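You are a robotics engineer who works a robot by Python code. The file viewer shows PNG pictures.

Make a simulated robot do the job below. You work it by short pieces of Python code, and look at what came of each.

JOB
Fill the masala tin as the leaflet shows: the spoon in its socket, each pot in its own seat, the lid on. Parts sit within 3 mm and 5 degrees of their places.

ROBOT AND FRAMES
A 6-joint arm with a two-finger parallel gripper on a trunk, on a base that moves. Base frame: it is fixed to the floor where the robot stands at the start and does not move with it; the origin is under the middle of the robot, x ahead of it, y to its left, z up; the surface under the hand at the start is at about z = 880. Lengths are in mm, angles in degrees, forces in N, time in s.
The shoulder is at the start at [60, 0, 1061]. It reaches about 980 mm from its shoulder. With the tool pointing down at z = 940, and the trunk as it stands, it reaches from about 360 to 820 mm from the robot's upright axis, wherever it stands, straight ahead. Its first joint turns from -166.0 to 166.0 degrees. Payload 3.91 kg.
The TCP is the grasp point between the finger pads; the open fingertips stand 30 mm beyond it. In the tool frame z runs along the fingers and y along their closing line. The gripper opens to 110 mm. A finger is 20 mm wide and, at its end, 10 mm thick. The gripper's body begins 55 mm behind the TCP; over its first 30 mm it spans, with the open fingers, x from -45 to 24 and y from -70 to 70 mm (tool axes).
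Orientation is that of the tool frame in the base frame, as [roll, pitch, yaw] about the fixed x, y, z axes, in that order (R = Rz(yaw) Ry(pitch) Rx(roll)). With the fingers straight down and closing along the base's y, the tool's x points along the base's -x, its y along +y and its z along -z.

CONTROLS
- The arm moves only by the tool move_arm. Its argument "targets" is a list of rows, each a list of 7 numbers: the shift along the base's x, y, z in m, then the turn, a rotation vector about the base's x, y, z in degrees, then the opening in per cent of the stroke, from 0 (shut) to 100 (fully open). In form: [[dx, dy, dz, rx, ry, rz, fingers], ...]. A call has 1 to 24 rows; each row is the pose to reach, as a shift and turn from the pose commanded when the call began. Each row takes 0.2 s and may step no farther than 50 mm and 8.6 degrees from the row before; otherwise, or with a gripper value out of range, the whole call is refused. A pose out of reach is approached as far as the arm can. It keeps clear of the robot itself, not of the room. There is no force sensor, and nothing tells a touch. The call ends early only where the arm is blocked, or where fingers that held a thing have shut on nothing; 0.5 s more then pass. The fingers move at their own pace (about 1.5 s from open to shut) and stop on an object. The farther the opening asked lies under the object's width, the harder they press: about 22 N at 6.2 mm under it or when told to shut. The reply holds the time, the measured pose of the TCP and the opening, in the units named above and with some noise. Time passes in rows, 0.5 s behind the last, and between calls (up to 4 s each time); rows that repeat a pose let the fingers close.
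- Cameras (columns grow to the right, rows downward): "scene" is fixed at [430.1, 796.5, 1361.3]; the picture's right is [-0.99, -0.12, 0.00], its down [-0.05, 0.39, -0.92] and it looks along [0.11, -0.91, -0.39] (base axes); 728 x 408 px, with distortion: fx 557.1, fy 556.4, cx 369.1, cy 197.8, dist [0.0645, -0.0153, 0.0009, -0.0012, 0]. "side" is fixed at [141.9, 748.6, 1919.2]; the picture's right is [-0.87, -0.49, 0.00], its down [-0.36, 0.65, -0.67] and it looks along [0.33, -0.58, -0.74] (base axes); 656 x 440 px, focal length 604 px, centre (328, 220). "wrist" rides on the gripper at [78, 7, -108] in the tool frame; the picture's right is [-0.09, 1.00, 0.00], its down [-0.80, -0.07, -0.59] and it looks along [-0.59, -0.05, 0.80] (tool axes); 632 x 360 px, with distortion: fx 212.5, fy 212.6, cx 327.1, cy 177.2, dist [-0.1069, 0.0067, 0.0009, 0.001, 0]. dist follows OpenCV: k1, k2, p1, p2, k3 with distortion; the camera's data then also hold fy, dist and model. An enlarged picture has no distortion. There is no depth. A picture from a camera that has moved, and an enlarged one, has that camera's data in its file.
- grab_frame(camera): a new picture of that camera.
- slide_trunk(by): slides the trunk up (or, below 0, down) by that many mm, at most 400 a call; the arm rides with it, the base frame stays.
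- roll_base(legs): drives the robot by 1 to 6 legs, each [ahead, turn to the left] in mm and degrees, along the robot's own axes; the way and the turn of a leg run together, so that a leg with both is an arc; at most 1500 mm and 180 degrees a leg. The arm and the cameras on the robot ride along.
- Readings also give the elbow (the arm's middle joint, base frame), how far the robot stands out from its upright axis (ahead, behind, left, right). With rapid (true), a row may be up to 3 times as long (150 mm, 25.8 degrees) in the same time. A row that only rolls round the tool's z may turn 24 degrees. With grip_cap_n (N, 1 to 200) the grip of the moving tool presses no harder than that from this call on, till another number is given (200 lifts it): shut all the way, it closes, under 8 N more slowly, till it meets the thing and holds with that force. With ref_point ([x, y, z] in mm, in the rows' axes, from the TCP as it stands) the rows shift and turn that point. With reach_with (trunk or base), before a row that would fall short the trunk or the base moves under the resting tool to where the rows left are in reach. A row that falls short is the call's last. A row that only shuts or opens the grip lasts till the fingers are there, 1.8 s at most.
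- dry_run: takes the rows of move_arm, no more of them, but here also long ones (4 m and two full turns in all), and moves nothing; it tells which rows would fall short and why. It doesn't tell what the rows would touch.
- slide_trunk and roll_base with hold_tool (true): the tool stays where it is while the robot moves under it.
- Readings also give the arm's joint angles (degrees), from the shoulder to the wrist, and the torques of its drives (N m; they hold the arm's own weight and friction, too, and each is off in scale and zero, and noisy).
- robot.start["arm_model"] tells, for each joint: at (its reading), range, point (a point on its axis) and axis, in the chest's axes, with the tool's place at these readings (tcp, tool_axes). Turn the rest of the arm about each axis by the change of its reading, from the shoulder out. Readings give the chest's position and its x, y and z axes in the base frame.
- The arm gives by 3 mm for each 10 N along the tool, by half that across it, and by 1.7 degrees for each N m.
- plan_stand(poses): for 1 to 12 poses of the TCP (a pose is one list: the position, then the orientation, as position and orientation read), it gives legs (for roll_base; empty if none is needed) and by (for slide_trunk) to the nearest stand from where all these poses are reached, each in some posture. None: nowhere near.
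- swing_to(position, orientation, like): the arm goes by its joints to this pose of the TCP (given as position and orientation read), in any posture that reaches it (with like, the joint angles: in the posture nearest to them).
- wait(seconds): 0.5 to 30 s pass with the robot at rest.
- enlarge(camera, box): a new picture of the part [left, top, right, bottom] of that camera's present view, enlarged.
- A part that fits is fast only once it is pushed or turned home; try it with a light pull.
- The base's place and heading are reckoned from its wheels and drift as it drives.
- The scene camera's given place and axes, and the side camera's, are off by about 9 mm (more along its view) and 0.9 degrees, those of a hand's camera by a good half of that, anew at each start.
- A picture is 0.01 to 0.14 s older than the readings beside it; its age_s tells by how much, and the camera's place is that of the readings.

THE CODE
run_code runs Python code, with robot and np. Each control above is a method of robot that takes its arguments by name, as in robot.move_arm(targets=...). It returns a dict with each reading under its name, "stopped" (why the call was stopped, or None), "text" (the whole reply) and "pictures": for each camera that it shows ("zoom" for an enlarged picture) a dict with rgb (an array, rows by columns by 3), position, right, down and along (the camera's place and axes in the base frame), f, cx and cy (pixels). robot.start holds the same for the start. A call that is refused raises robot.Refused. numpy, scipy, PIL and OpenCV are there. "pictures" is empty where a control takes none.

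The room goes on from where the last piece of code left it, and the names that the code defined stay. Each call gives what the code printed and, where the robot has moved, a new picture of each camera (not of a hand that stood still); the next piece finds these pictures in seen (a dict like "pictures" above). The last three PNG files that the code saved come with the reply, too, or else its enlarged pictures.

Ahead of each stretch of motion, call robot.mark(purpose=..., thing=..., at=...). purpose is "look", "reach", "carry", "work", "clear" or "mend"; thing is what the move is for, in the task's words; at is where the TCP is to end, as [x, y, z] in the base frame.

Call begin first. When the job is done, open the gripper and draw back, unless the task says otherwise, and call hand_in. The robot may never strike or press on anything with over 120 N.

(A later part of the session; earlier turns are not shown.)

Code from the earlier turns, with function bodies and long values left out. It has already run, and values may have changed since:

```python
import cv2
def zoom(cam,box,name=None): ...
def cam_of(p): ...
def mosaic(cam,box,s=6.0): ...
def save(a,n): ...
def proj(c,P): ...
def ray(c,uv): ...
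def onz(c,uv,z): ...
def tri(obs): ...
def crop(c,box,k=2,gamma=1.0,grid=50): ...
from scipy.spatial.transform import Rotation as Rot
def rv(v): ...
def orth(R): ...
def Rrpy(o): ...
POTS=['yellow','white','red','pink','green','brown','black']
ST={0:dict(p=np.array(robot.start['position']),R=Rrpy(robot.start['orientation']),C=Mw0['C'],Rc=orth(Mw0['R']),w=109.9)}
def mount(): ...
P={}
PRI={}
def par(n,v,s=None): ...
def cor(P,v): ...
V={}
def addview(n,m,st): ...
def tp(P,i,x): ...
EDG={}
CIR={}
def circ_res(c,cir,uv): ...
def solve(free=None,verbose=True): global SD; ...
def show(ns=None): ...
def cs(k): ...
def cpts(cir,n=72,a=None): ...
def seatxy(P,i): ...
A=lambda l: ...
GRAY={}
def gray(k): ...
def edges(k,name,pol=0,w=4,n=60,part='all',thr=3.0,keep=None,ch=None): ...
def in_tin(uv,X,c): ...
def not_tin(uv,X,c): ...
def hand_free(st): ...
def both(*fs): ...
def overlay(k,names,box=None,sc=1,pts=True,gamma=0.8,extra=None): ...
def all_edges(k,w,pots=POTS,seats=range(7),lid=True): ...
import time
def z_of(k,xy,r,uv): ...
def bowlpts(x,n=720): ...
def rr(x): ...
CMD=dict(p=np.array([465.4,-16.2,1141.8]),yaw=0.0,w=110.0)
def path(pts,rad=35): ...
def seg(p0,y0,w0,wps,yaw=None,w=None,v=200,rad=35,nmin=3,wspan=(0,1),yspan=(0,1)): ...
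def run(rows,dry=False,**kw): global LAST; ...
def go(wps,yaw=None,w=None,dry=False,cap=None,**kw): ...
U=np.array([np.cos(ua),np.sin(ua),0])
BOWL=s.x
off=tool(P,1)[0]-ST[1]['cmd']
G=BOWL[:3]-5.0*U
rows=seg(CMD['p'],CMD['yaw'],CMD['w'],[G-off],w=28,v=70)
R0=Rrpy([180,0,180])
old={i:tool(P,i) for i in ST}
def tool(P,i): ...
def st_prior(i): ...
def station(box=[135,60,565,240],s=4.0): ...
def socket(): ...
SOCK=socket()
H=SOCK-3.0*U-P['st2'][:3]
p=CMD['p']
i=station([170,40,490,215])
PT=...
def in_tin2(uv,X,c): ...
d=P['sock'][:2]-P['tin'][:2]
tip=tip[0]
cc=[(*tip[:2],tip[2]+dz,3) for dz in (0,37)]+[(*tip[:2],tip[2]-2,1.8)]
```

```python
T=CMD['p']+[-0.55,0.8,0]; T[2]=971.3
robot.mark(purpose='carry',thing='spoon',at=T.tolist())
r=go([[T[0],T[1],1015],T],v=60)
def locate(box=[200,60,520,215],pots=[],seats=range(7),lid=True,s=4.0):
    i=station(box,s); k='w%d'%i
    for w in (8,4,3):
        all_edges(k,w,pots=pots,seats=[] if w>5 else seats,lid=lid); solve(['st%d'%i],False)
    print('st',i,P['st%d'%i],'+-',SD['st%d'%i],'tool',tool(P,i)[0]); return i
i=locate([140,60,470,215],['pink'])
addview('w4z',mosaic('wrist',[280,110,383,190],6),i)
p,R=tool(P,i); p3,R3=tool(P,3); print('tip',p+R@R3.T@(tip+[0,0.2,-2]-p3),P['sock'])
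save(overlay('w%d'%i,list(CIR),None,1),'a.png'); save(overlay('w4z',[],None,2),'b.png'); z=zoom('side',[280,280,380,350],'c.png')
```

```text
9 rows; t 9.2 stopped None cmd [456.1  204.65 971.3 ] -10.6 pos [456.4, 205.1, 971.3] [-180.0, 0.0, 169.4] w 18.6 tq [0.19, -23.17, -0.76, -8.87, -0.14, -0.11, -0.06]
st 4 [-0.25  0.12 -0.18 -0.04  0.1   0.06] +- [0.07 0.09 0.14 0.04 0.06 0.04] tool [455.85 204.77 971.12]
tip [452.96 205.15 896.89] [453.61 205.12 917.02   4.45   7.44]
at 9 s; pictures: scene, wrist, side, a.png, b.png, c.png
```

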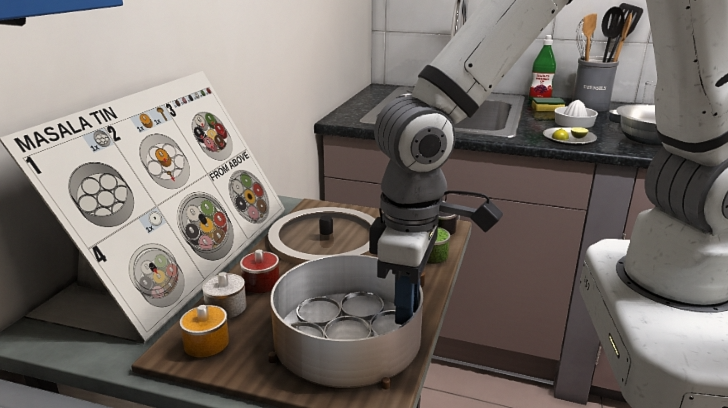

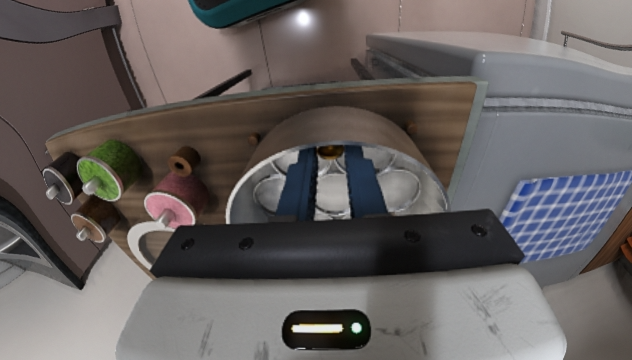

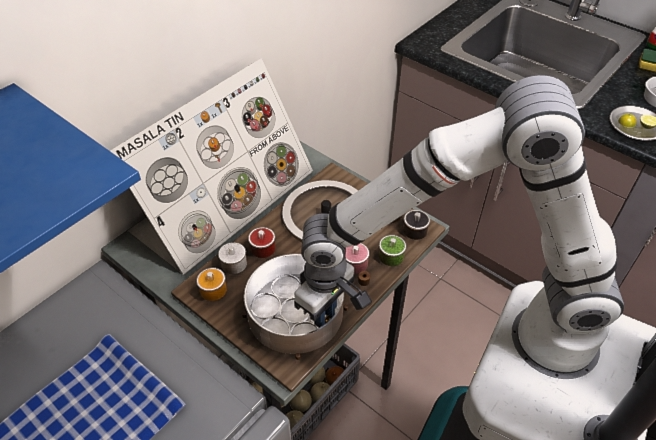

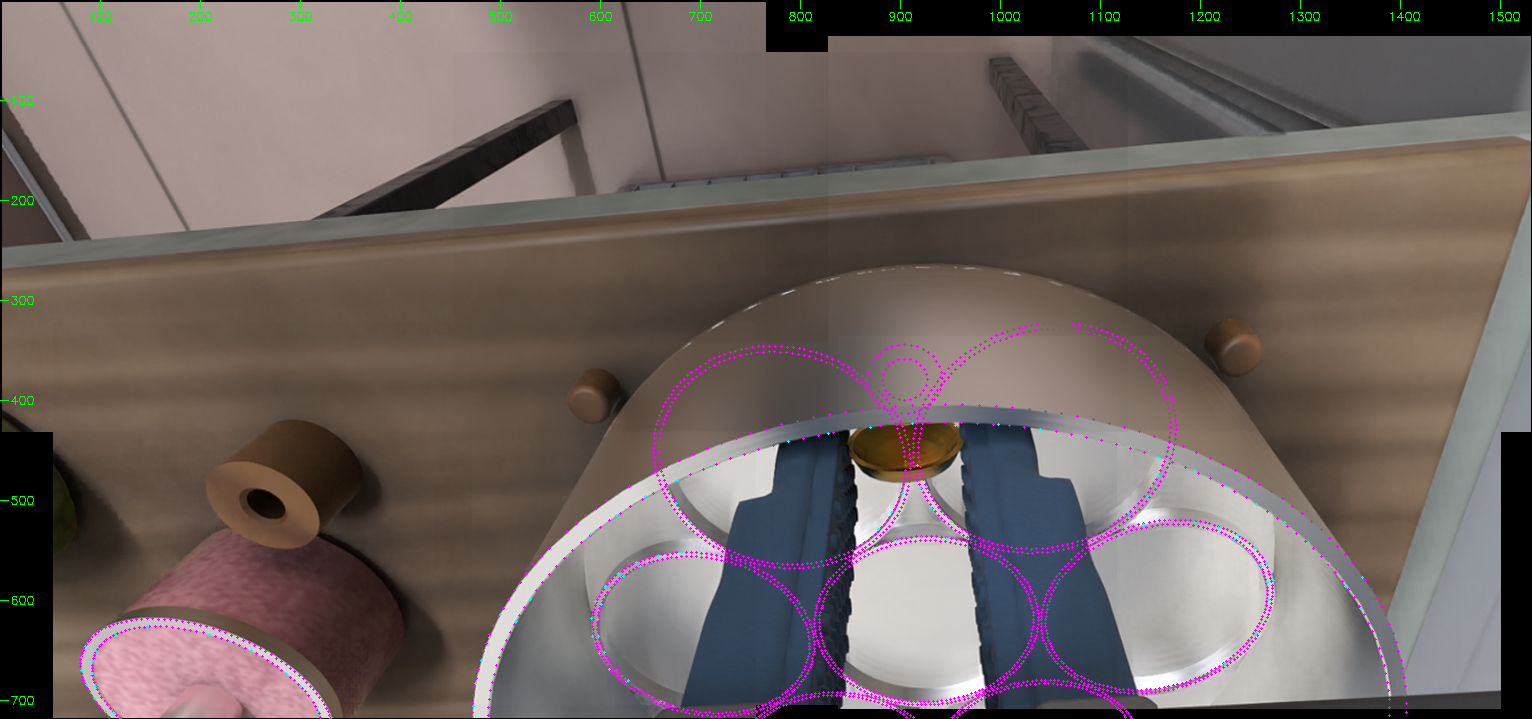

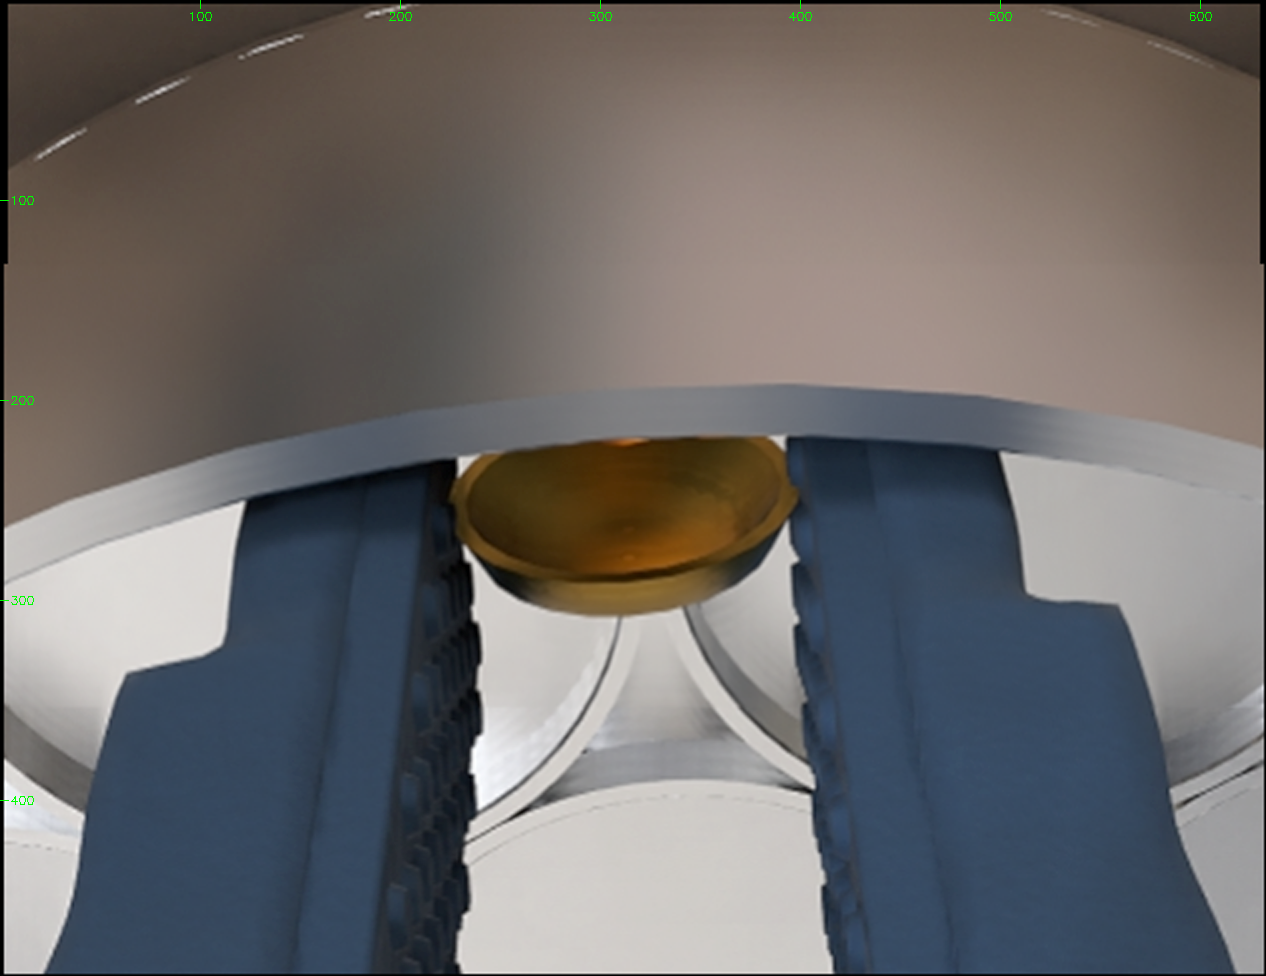

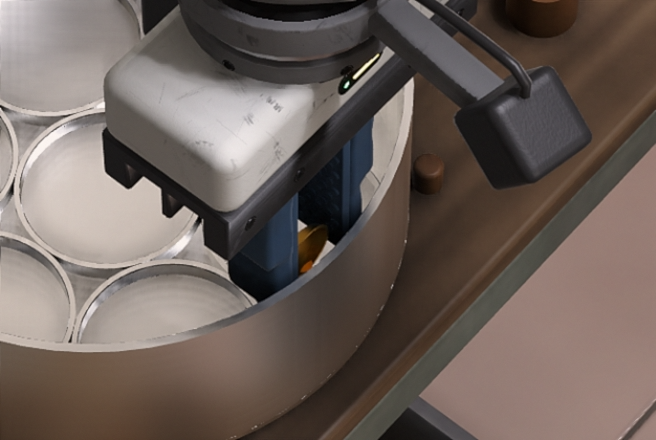

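```python
T=CMD['p']+[0.4,0,-1.6]
robot.mark(purpose='carry',thing='spoon',at=T.tolist())
r=run([(T,CMD['yaw'],0),(T,CMD['yaw'],25)])
robot.mark(purpose='clear',thing='spoon',at=[float(T[0]),float(T[1]),1000.0])
r=go([[T[0]+1,T[1],1000]],v=120)
z=zoom('wrist',[280,95,383,175],'a.png'); z=zoom('side',[280,280,380,350],'b.png')
```

```text
2 rows; t 10.6 stopped None cmd [456.5  204.65 969.7 ] -10.6 pos [457.1, 204.9, 968.9] [-180.0, -0.1, 169.4] w 25.3 tq [0.53, -22.63, -0.68, -9.04, -0.05, -0.02, -0.08]
3 rows; t 11.6 stopped None cmd [ 457.5   204.65 1000.  ] -10.6 pos [458.0, 204.0, 1000.8] [-180.0, 0.0, 169.4] w 25.3 tq [0.54, -22.93, -0.65, -9.58, -0.01, 0.05, -0.11]
at 12 s; pictures: scene, wrist, side, a.png, b.png
```

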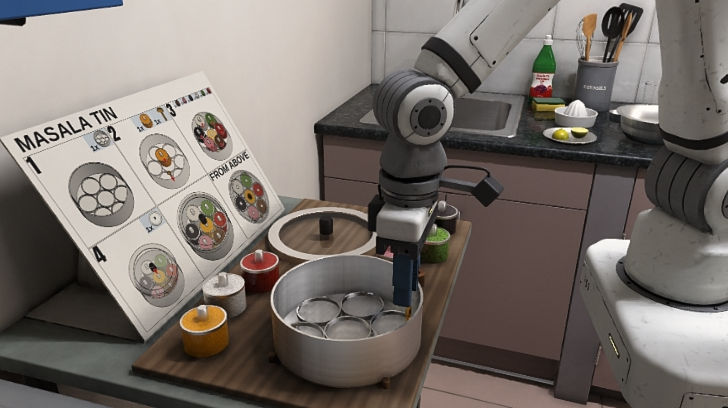

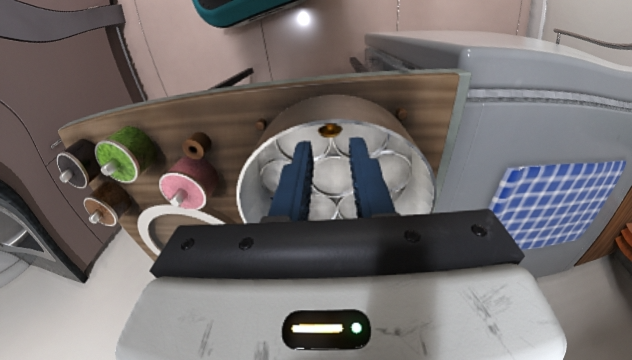

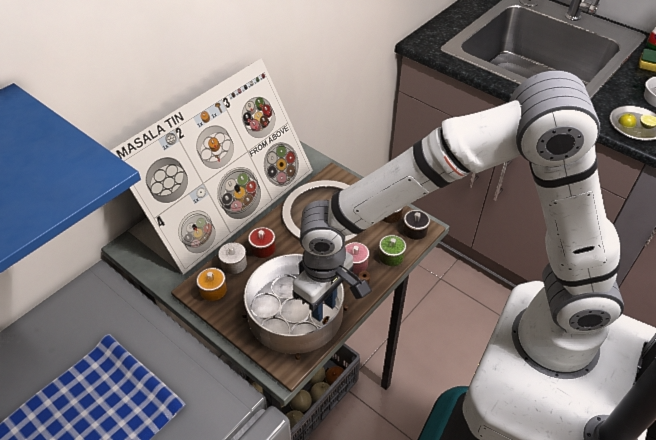

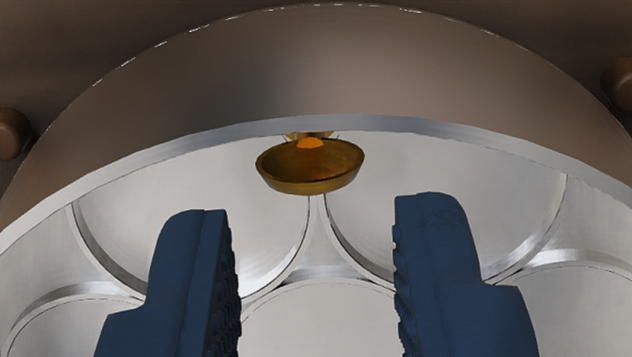

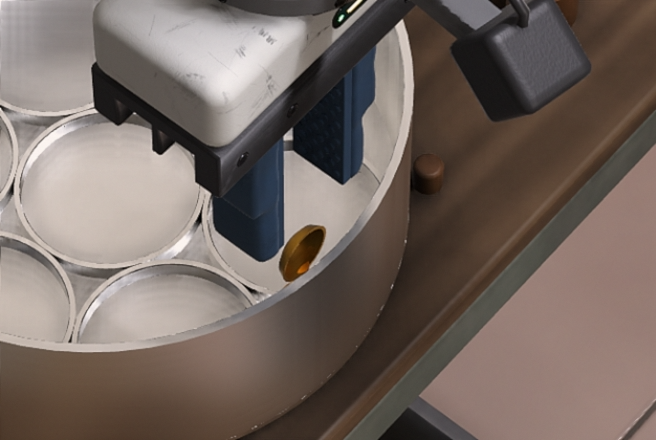

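```python
i=locate([140,60,470,215],['pink'])
addview('w5z',mosaic('wrist',[280,95,383,153],6),i); addview('si5',mosaic('side',[280,280,387,351]),i); addview('sc5',mosaic('scene',[350,280,468,346]),i)
solve(); show(['tin','seat','pot','sock','zknob']+POTS+['st%d'%j for j in ST])
ideal=np.r_[P['sock'][:2]+2*U[:2],945.6,169.4,9.85,10.15]
ims=[]
for k in ['w5z','si5','sc5']:
    u=proj(cs(k),ideal[:3])[0]; h=90 if k=='w5z' else 60
    ims.append(cv2.resize(overlay(k,[],[u[0]-h,u[1]-h,u[0]+h,u[1]+h],240/h,gamma=0.55,extra=bowlpts(ideal,30)),(480,480)))
save(np.hstack(ims),'a.png')
```

```text
st 5 [ 0.44  0.16  0.63 -0.01  0.11  0.08] +- [0.08 0.1  0.14 0.04 0.06 0.03] tool [ 457.94  204.81 1000.63]
rms 0.6005475894290053 it 1
tin [531.82 190.12 959.87  95.26  92.35] +- [0.3  0.28 0.64 0.18 0.17]
seat [901.78  60.83  19.46  30.07  28.77] +- [0.66 0.11 0.08 0.06 0.06]
pot [932.57  27.64  25.35] +- [0.65 0.06 0.05]
sock [453.67 205.02 917.11   4.45   7.44] +- [0.29 0.3  0.69 0.08 0.1 ]
zknob [948.85] +- [0.67]
yellow [707.   228.02] +- [0.56 0.47]
white [709.36 151.62] +- [0.56 0.45]
red [679.42  84.94] +- [0.5  0.39]
pink [484.58  23.2 ] +- [0.32 0.29]
green [425.68 -33.36] +- [0.36 0.36]
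brown [ 480.84 -142.91] +- [0.48 0.53]
black [ 410.72 -126.49] +- [0.47 0.51]
st0 [ 0.04 -0.09 -0.21  0.15  0.   -0.12] +- [0.29 0.33 0.32 0.05 0.07 0.06]
st1 [-0.32 -0.15  0.47 -0.1  -0.05  0.08] +- [0.23 0.25 0.22 0.05 0.07 0.06]
st2 [ 0.07  0.33  0.45 -0.15  0.05  0.08] +- [0.24 0.25 0.25 0.06 0.08 0.06]
st3 [ 0.72 -0.52 -0.94  0.12  0.08  0.02] +- [0.25 0.27 0.24 0.06 0.07 0.06]
st4 [-0.19  0.02 -0.16 -0.04  0.07  0.04] +- [0.25 0.27 0.26 0.06 0.08 0.07]
st5 [ 0.5   0.07  0.62 -0.01  0.07  0.06] +- [0.25 0.28 0.25 0.06 0.08 0.07]
at 12 s; pictures: a.png
```

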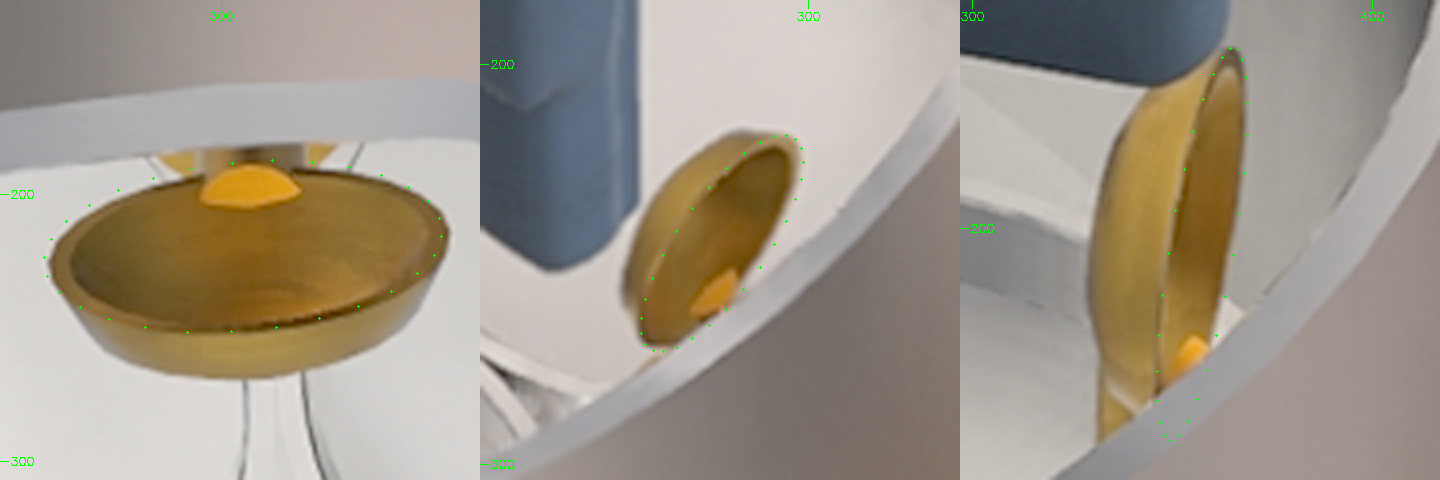

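```python
ZG=965.2
G=np.r_[P['yellow'],ZG]; p=CMD['p']
robot.mark(purpose='reach',thing='yellow pot',at=G.tolist())
wps=[[G[0],G[1],1014],G]
go(wps,w=27,dry=True)
r=go(wps,v=200,rad=28)
i=locate([170,30,470,215],['yellow','white','red'],lid=False)
save(overlay('w%d'%i,list(CIR),None,1),'a.png'); z=zoom('scene',[150,280,268,365],'b.png')
```

```text
11 every row is in reach
11 rows; t 14.3 stopped None cmd [707.   228.02 965.2 ] -10.6 pos [706.1, 227.5, 966.6] [-180.0, -0.1, 169.4] w 25.3 tq [0.32, -39.25, -0.95, -10.77, -0.07, -0.13, -0.04]
st 6 [-1.19 -1.29  1.51 -0.02  0.09  0.06] +- [0.06 0.09 0.13 0.07 0.06 0.04] tool [705.8  226.73 966.71]
at 14 s; pictures: scene, wrist, side, a.png, b.png
```

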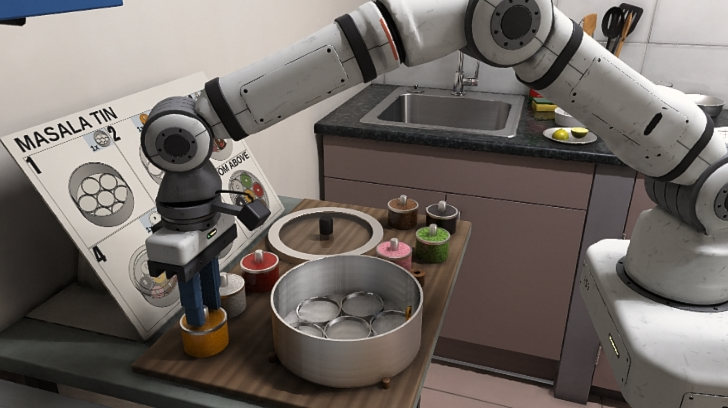

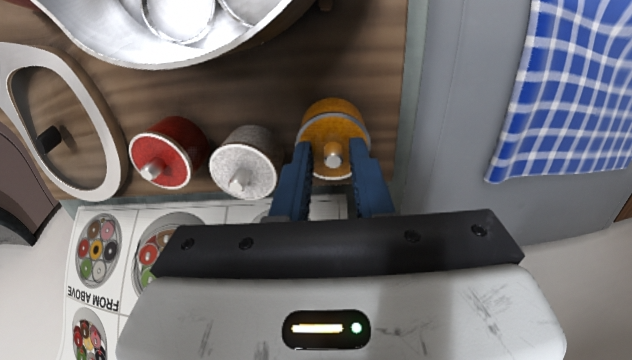

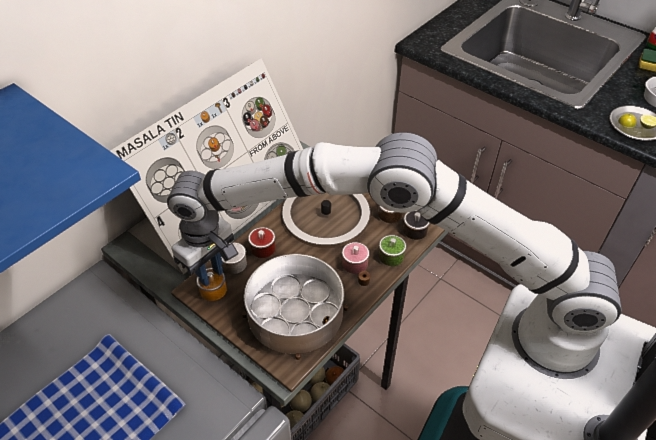

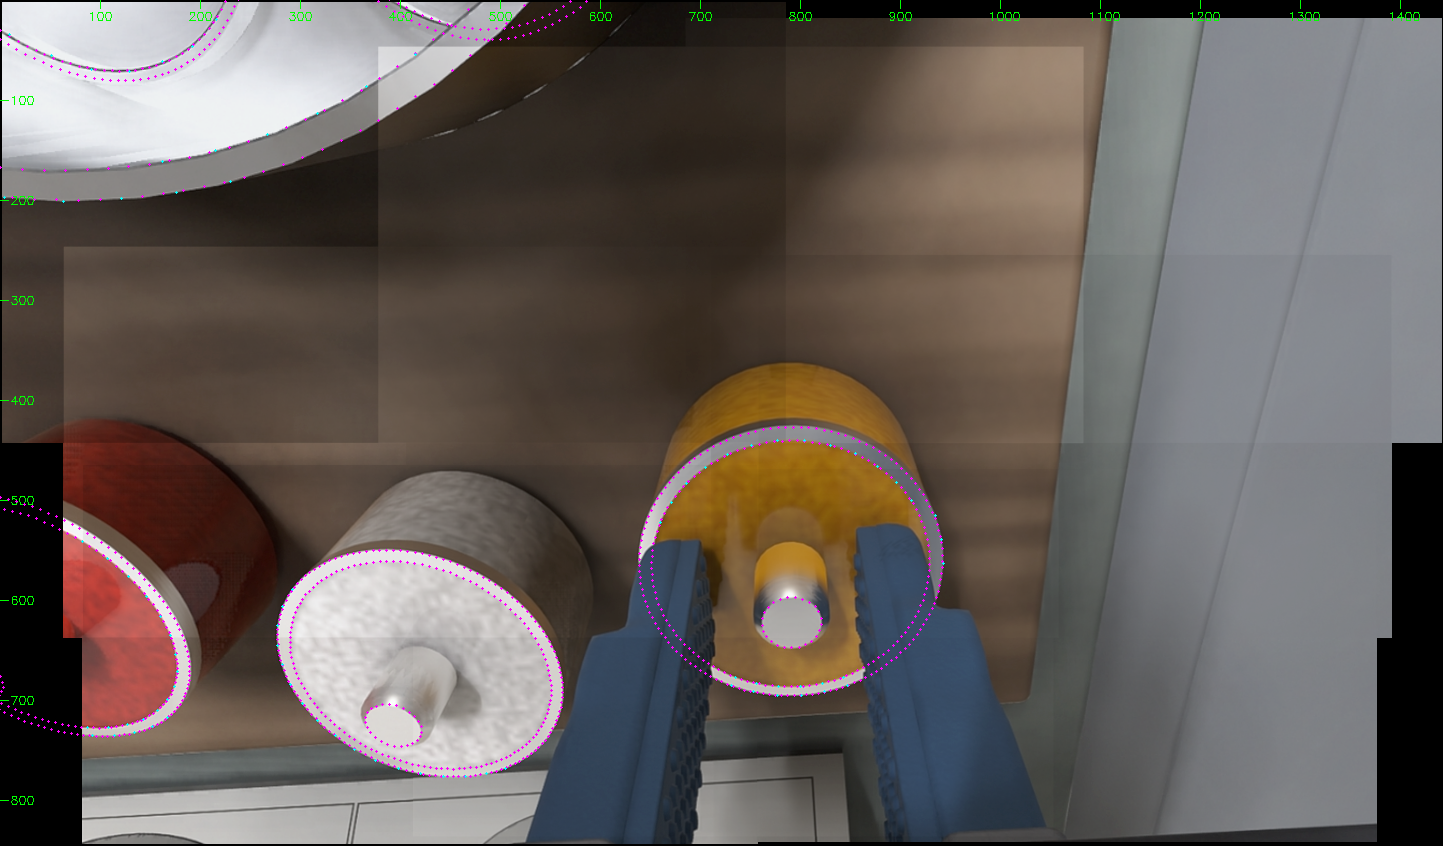

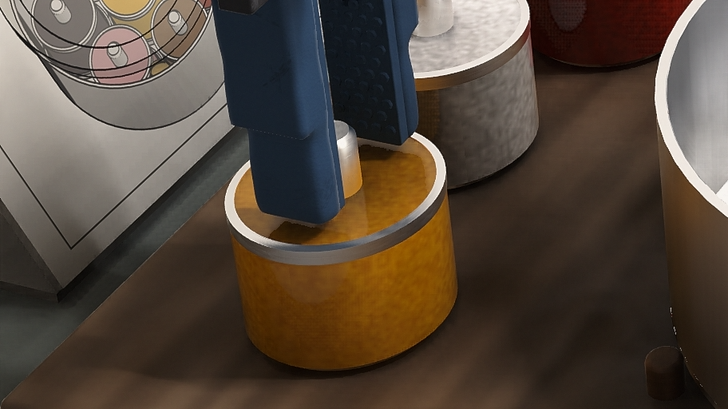

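```python
def close_on(T,cap=20):
    return run([(A(T),CMD['yaw'],CMD['w']-6),(A(T),CMD['yaw'],0)],grip_cap_n=cap)
r=close_on(CMD['p']+[0.7,1.0,-0.8])
assert 9<r['width']<15
S=seatxy(P,6); p=CMD['p']
robot.mark(purpose='carry',thing='yellow pot',at=[*S.tolist(),968.5])
r=go([[p[0],p[1],1062],[S[0],S[1],1062],[S[0],S[1],981]],v=190,rad=35)
def held(i,name):
    k='w%d'%i; p,R=tool(P,i); n='h%d'%i; hf=hand_free(i)
    par(n,[p[0],p[1],p[2]-32.6],[5,5,2]); par(n+'k',p[:2],5)
    CIR[n+'_i']=lambda P:(*P[n],P['pot'][2]); CIR[n+'_o']=lambda P:(*P[n],P['pot'][1]); CIR[n+'_k']=lambda P:(*P[n+'k'],P[n][2]+16.25,5.0)
    for w in (9,5,3):
        if name!='white': edges(k,n+'_i',+1,w,60,keep=both(hf,in_tin),ch=2,thr=5)
        else: edges(k,n+'_i',0,min(w,4),60,keep=both(hf,in_tin),thr=3)
        edges(k,n+'_o',0,min(w,4),60,keep=both(hf,in_tin),thr=5)
        edges(k,n+'_k',0,min(w,5),30,thr=4)
        solve([n,n+'k'],False)
    print('held',P[n],'+-',SD[n],'knob',P[n+'k'],'in tool',(P[n]-p))
    return P[n]
def marks(i): return ['tin_o','tin_i']+['s%d_i'%j for j in range(7)]+['h%d_%s'%(i,s) for s in 'iok']
i=locate([190,20,470,215],['pink'])
h=held(i,'yellow'); print('seat',S,'err',h[:2]-S)
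save(overlay('w%d'%i,marks(i),None,1.2),'a.png'); z=zoom('scene',[285,265,425,350],'b.png')
```

```text
2 rows; t 15.0 stopped None cmd [707.7  229.02 964.4 ] -10.6 pos [707.0, 228.1, 965.1] [-180.0, -0.1, 169.4] w 11.5 tq [0.22, -39.46, -0.81, -10.92, -0.08, 0.04, -0.08]
14 rows; t 18.2 stopped None cmd [531.82 190.12 981.  ] -10.6 pos [531.7, 189.7, 980.9] [-180.0, -0.1, 169.4] w 11.5 tq [0.21, -28.49, -0.75, -9.57, -0.1, 0.02, -0.08]
st 7 [ 0.34 -0.9   0.84  0.3   0.16  0.08] +- [0.14 0.1  0.07 0.06 0.1  0.04] tool [532.16 189.22 981.84]
held [531.71 189.56 949.38] +- [0.09 0.05 0.25] knob [531.82 189.43] in tool [ -0.45   0.34 -32.46]
seat [531.82 190.12] err [-0.11 -0.56]
at 18 s; pictures: scene, wrist, side, a.png, b.png
```

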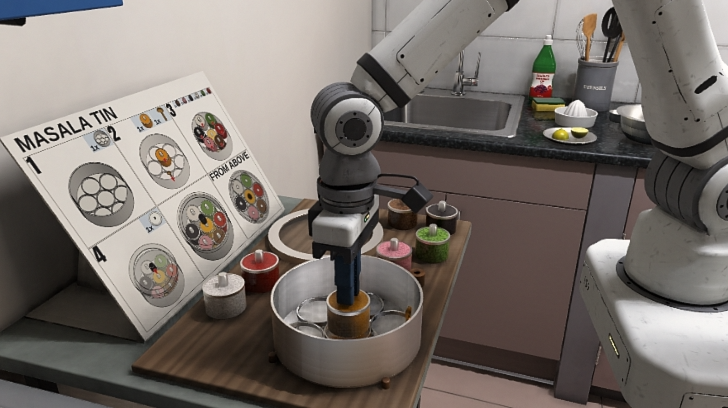

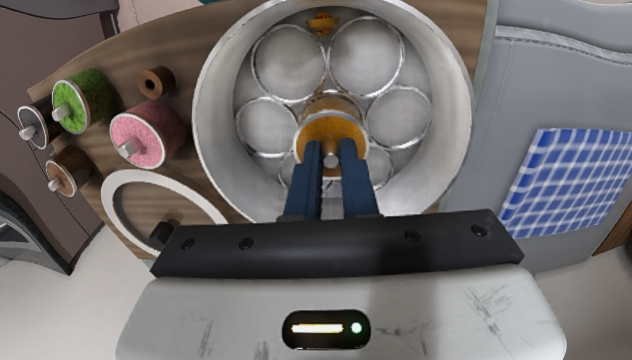

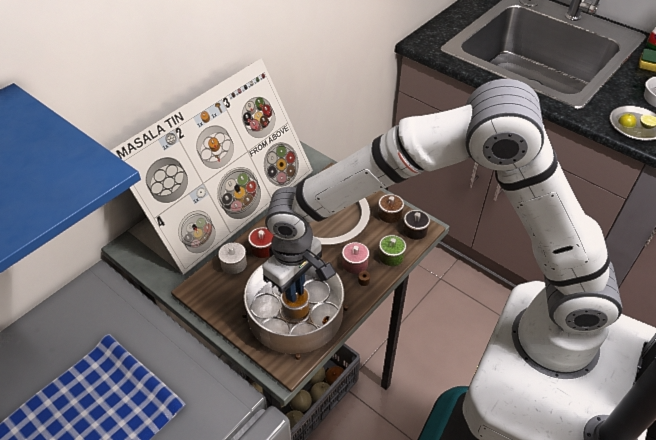

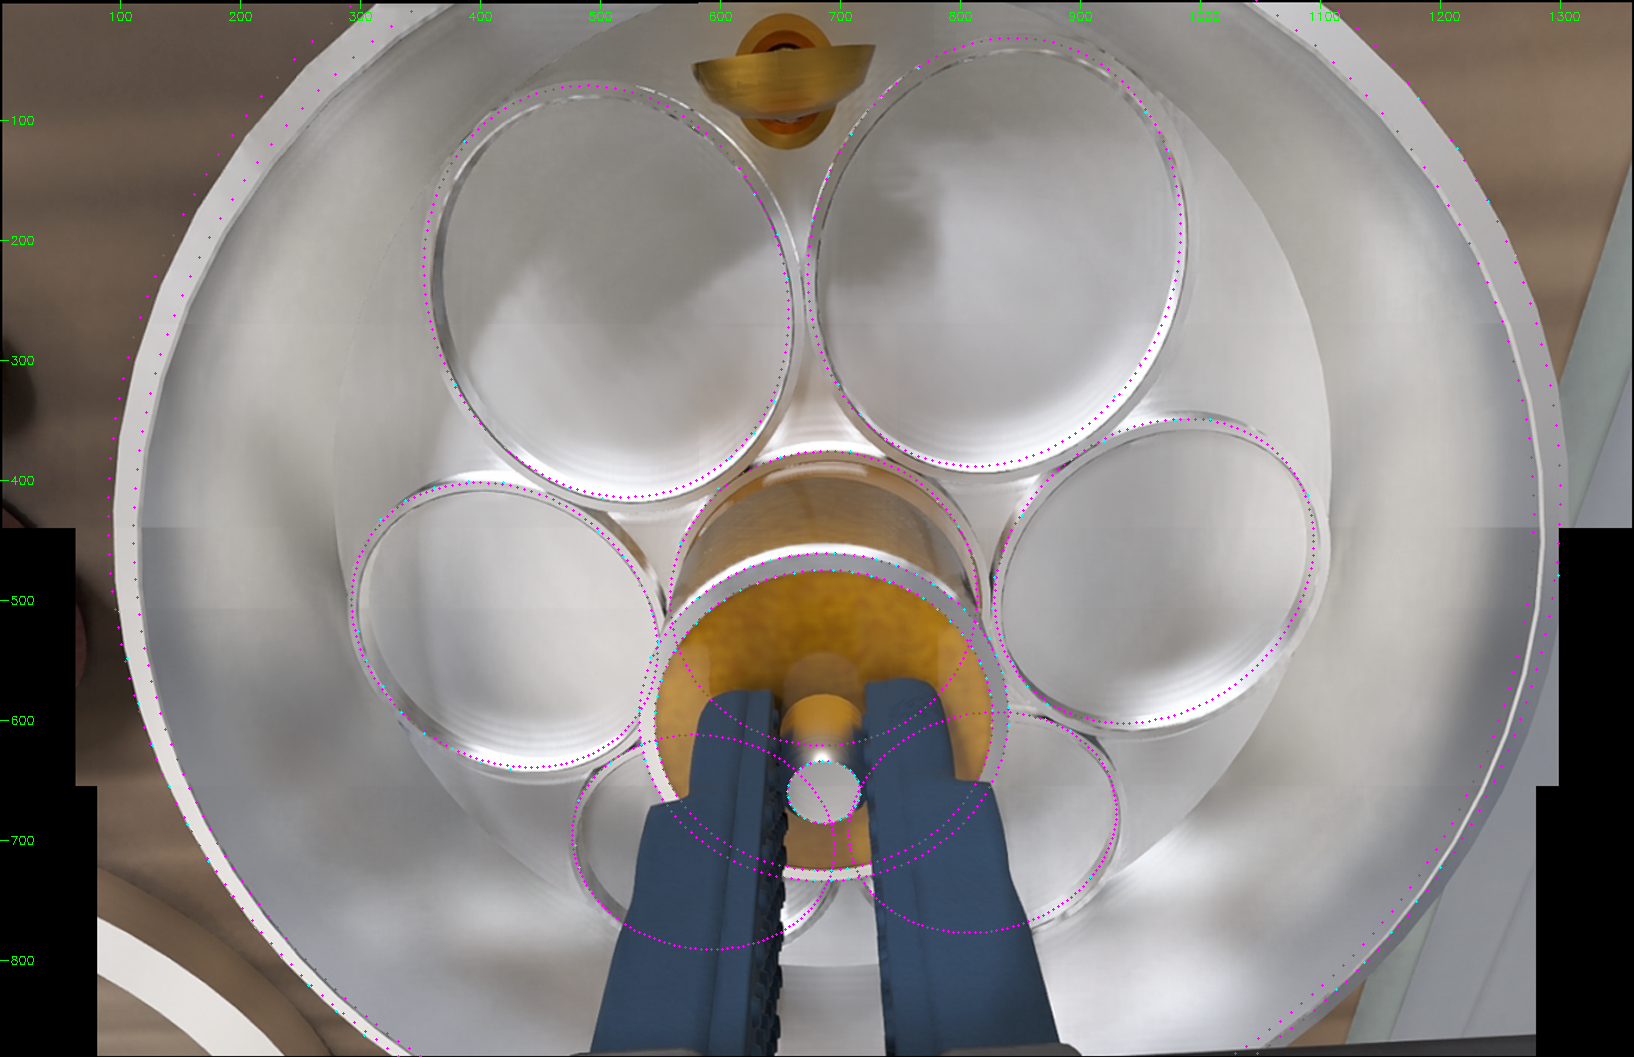

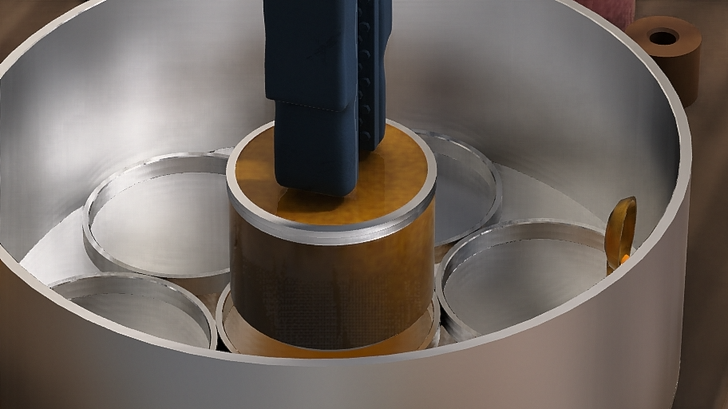

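```python
def drop(k):
    for key in [e for e in EDG if e[0]==k]: del EDG[key]
def solve_local(free,views):
    global EDG,PT
    E,Q=EDG,PT
    EDG={e:v for e,v in E.items() if e[0] in views}; PT=[q for q in Q if q[0] in views]
    try: solve(free,False)
    finally: EDG,PT=E,Q
def inliers(k):
    c=cs(k); return sum(np.exp(-0.5*(circ_res(c,CIR[n](P),uv)/0.8)**2).sum() for (kk,n),uv in EDG.items() if kk==k)
def rim_edges(k,w,pots,lid):
    all_edges(k,w,pots=pots,seats=[],lid=lid); hf=hand_free(V[k]['st'])
    edges(k,'tin_o',0,w,120,keep=hf,thr=4); edges(k,'tin_i',0,w,120,keep=hf,thr=4)
def fit_station(i,pots,lid=True):
    k='w%d'%i; n='st%d'%i; best=None
    for d in [(0,0,0),(.8,.8,-.8),(-.8,.8,.8),(.8,-.8,.8),(-.8,-.8,-.8)]:
        drop(k); P[n]=PRI[n][0]+np.r_[d,0,0,0]
        for w in (6,4,3):
            rim_edges(k,w,pots,lid); solve_local([n],[k])
        sc=inliers(k)
        if best is None or sc>best[0]: best=(sc,P[n].copy())
    P[n]=best[1]; drop(k); rim_edges(k,3,pots,lid); solve_local([n],[k])
    print('st',i,P[n],'+-',SD[n],'inl %.0f'%inliers(k),sum(len(v) for e,v in EDG.items() if e[0]==k))
drop('w7'); GRAY.pop('w7'); addview('w7',mosaic('wrist',[95,0,490,240],4),7)
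t0=time.time(); fit_station(7,['pink']); print(time.time()-t0)
h=held(7,'yellow'); print('seat',S,'err',h[:2]-S)
save(overlay('w7',marks(7)+['pink_o','lid_o','lid_i'],None,0.8),'a.png')
u=proj(cs('w7'),np.r_[seatxy(P,2),901.8])[0]
save(overlay('w7',['s%d_%s'%(j,s) for j in range(7) for s in 'io'],[u[0]-400,u[1]-200,u[0]+200,u[1]+320],2.5,gamma=1.6),'b.png')
```

```text
st 7 [-0.68 -0.92 -0.25 -0.04  0.3   0.08] +- [0.04 0.03 0.04 0.02 0.05 0.01] inl 180 256
1.0366697311401367
held [530.62 189.32 948.26] +- [0.1  0.05 0.25] knob [530.81 189.31] in tool [ -0.52   0.13 -32.5 ]
seat [531.82 190.12] err [-1.2  -0.79]
at 18 s; pictures: a.png, b.png
```

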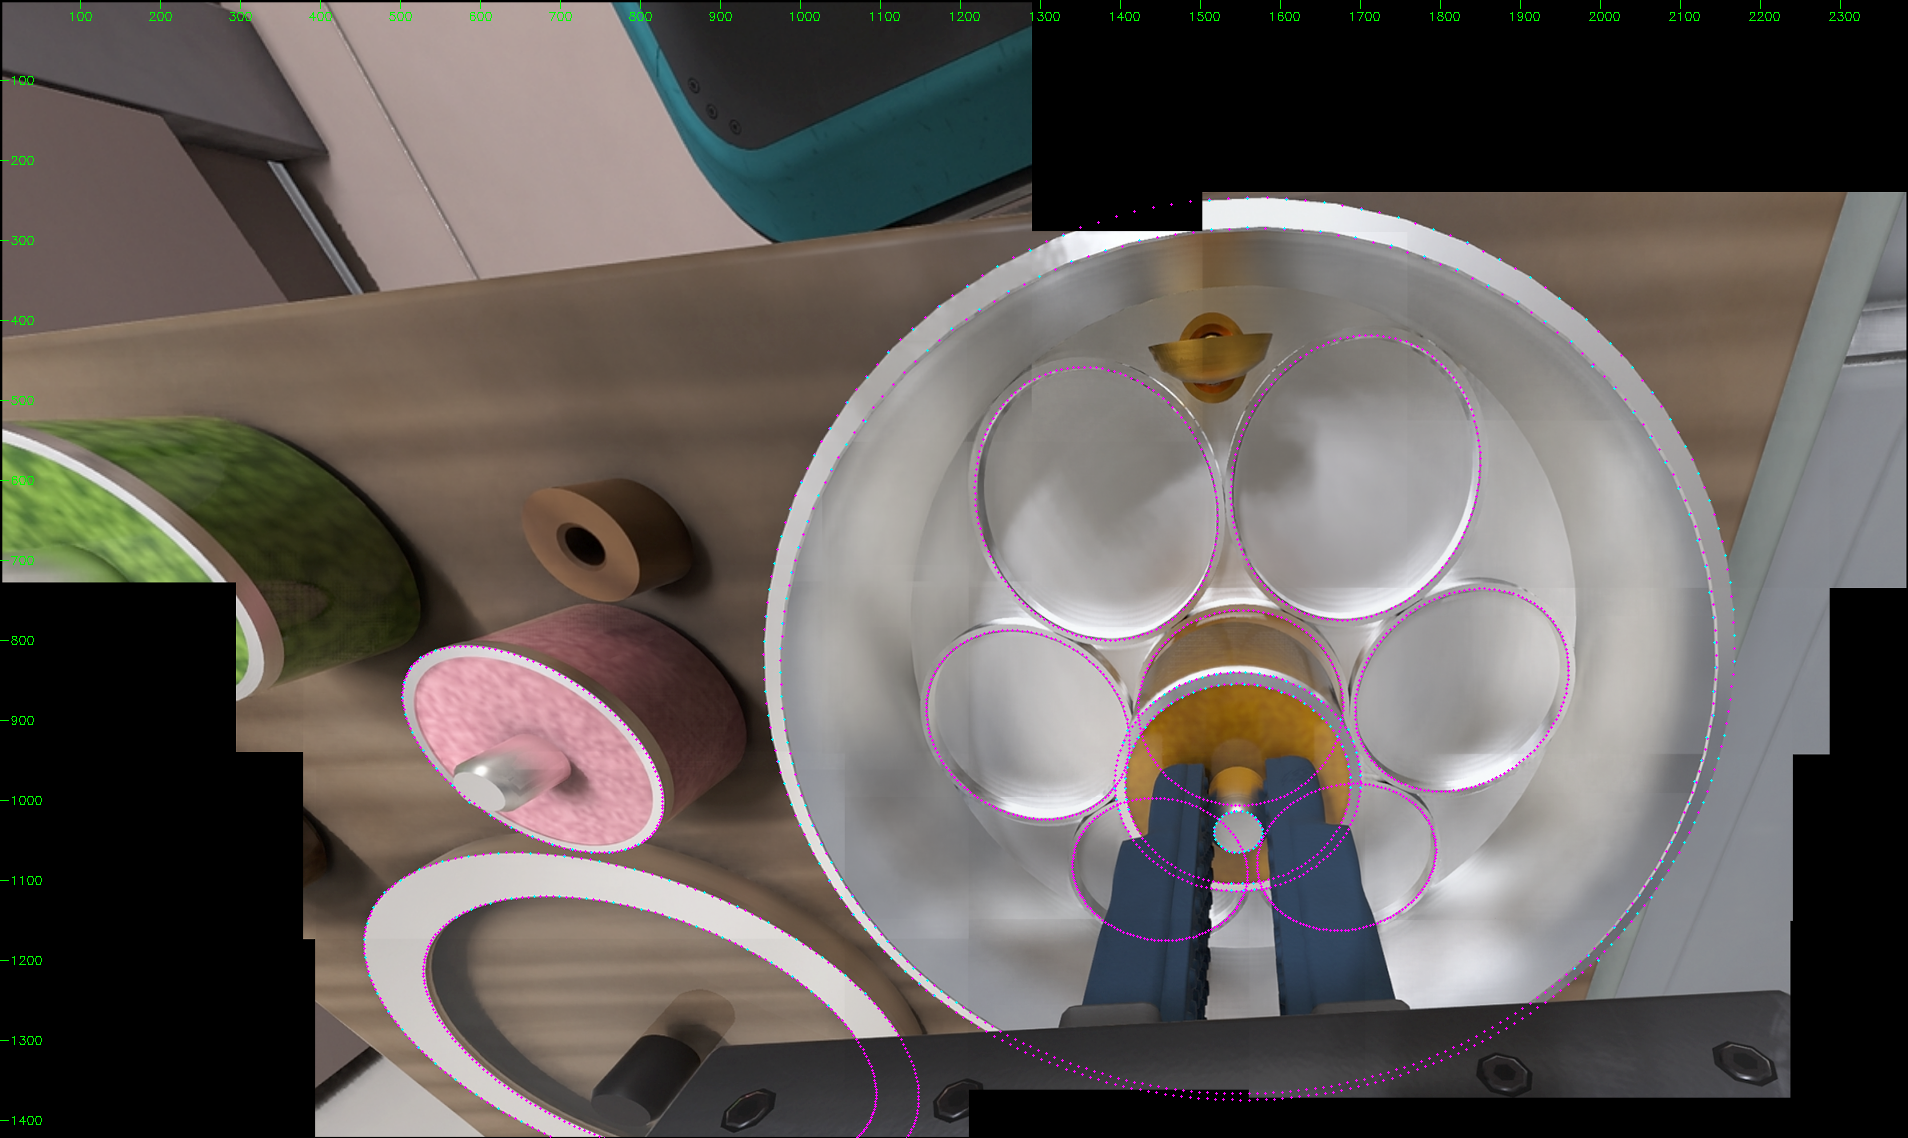

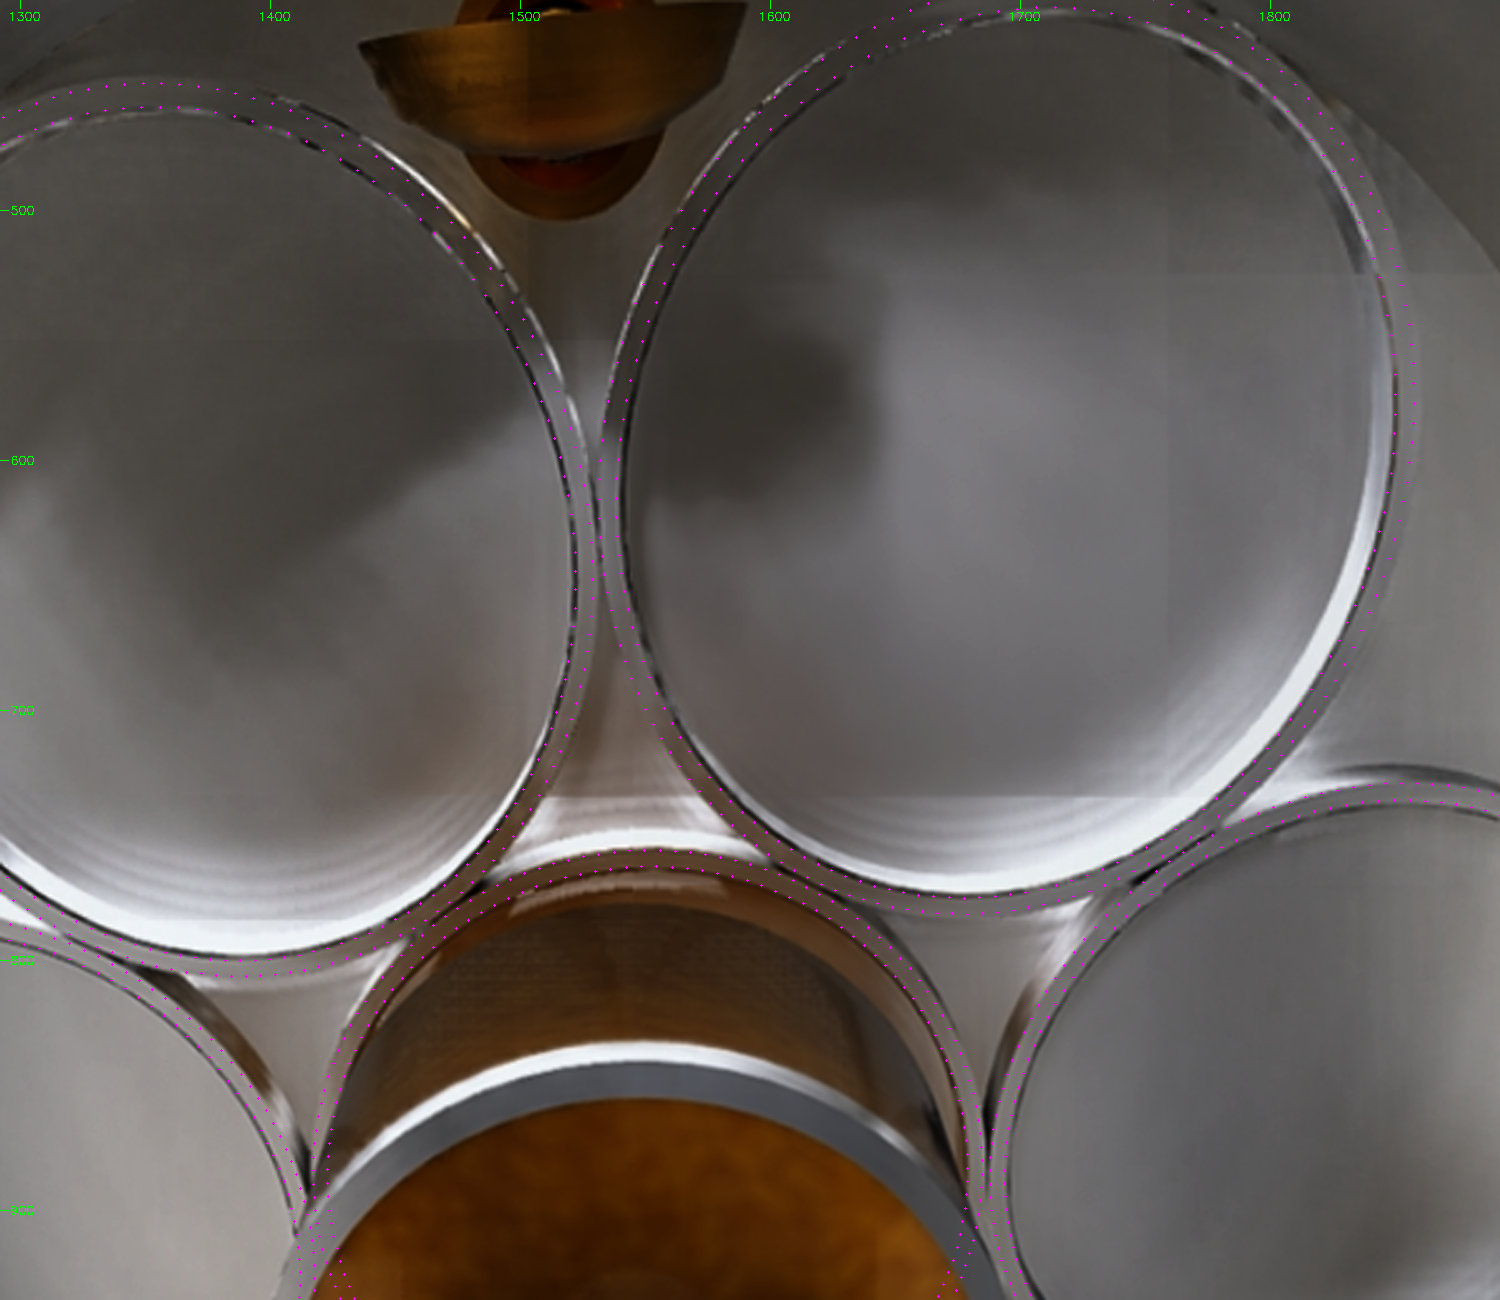

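```python
addview('sc7',mosaic('scene',[290,270,408,350]),7)
for w in (5,3):
    edges('sc7','h7_i',1,w,40,keep=hand_free(7),ch=2); edges('sc7','h7_o',-1,w,40,part='far',keep=hand_free(7))
    solve_local(['h7','h7k'],['sc7','w7'])
t0=time.time(); solve(); print(time.time()-t0); show(['wrist','tin','seat','pot','h7','h7k']+['st%d'%j for j in ST])
h=P['h7']; S=seatxy(P,6); print(h[:2]-S)
u=proj(cs('sc7'),h)[0]
save(overlay('sc7',['h7_o','h7_i','s6_i',(h[0],h[1],h[2]-38.2,27.6)],[u[0]-170,u[1]-110,u[0]+170,u[1]+300],3,gamma=0.6),'a.png')
```

```text
rms 0.5889156349739375 it 1
4.758230924606323
wrist [-1.4  -1.93  6.1   0.03  0.25  0.42] +- [0.13 0.35 0.54 0.06 0.05 0.06]
tin [532.06 190.45 959.78  95.43  92.57] +- [0.24 0.22 0.6  0.13 0.12]
seat [901.53  60.96  19.49  30.13  28.83] +- [0.61 0.08 0.07 0.05 0.04]
pot [932.42  27.71  25.4 ] +- [0.6  0.04 0.04]
h7 [530.94 189.63 948.03] +- [0.24 0.23 0.61]
h7k [531.15 189.61] +- [0.26 0.23]
st0 [ 0.21 -0.2   0.    0.16 -0.02 -0.12] +- [0.27 0.29 0.27 0.05 0.06 0.05]
st1 [-0.2  -0.14  0.39 -0.09 -0.08  0.08] +- [0.22 0.23 0.19 0.05 0.06 0.05]
st2 [ 0.19  0.34  0.3  -0.15  0.03  0.08] +- [0.23 0.24 0.22 0.06 0.07 0.06]
st3 [ 0.77 -0.19 -0.94  0.13  0.05  0.01] +- [0.21 0.23 0.22 0.05 0.06 0.06]
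st4 [-0.14  0.36 -0.29 -0.03  0.04  0.03] +- [0.21 0.23 0.23 0.06 0.08 0.06]
st5 [ 0.56  0.41  0.53 -0.01  0.05  0.05] +- [0.22 0.23 0.23 0.06 0.07 0.06]
st6 [-0.61 -0.74  1.29 -0.06  0.07  0.05] +- [0.35 0.34 0.24 0.09 0.08 0.06]
st7 [-0.44 -0.6  -0.35 -0.03  0.28  0.07] +- [0.2  0.21 0.2  0.05 0.07 0.05]
[-1.13 -0.82]
at 18 s; pictures: a.png
```

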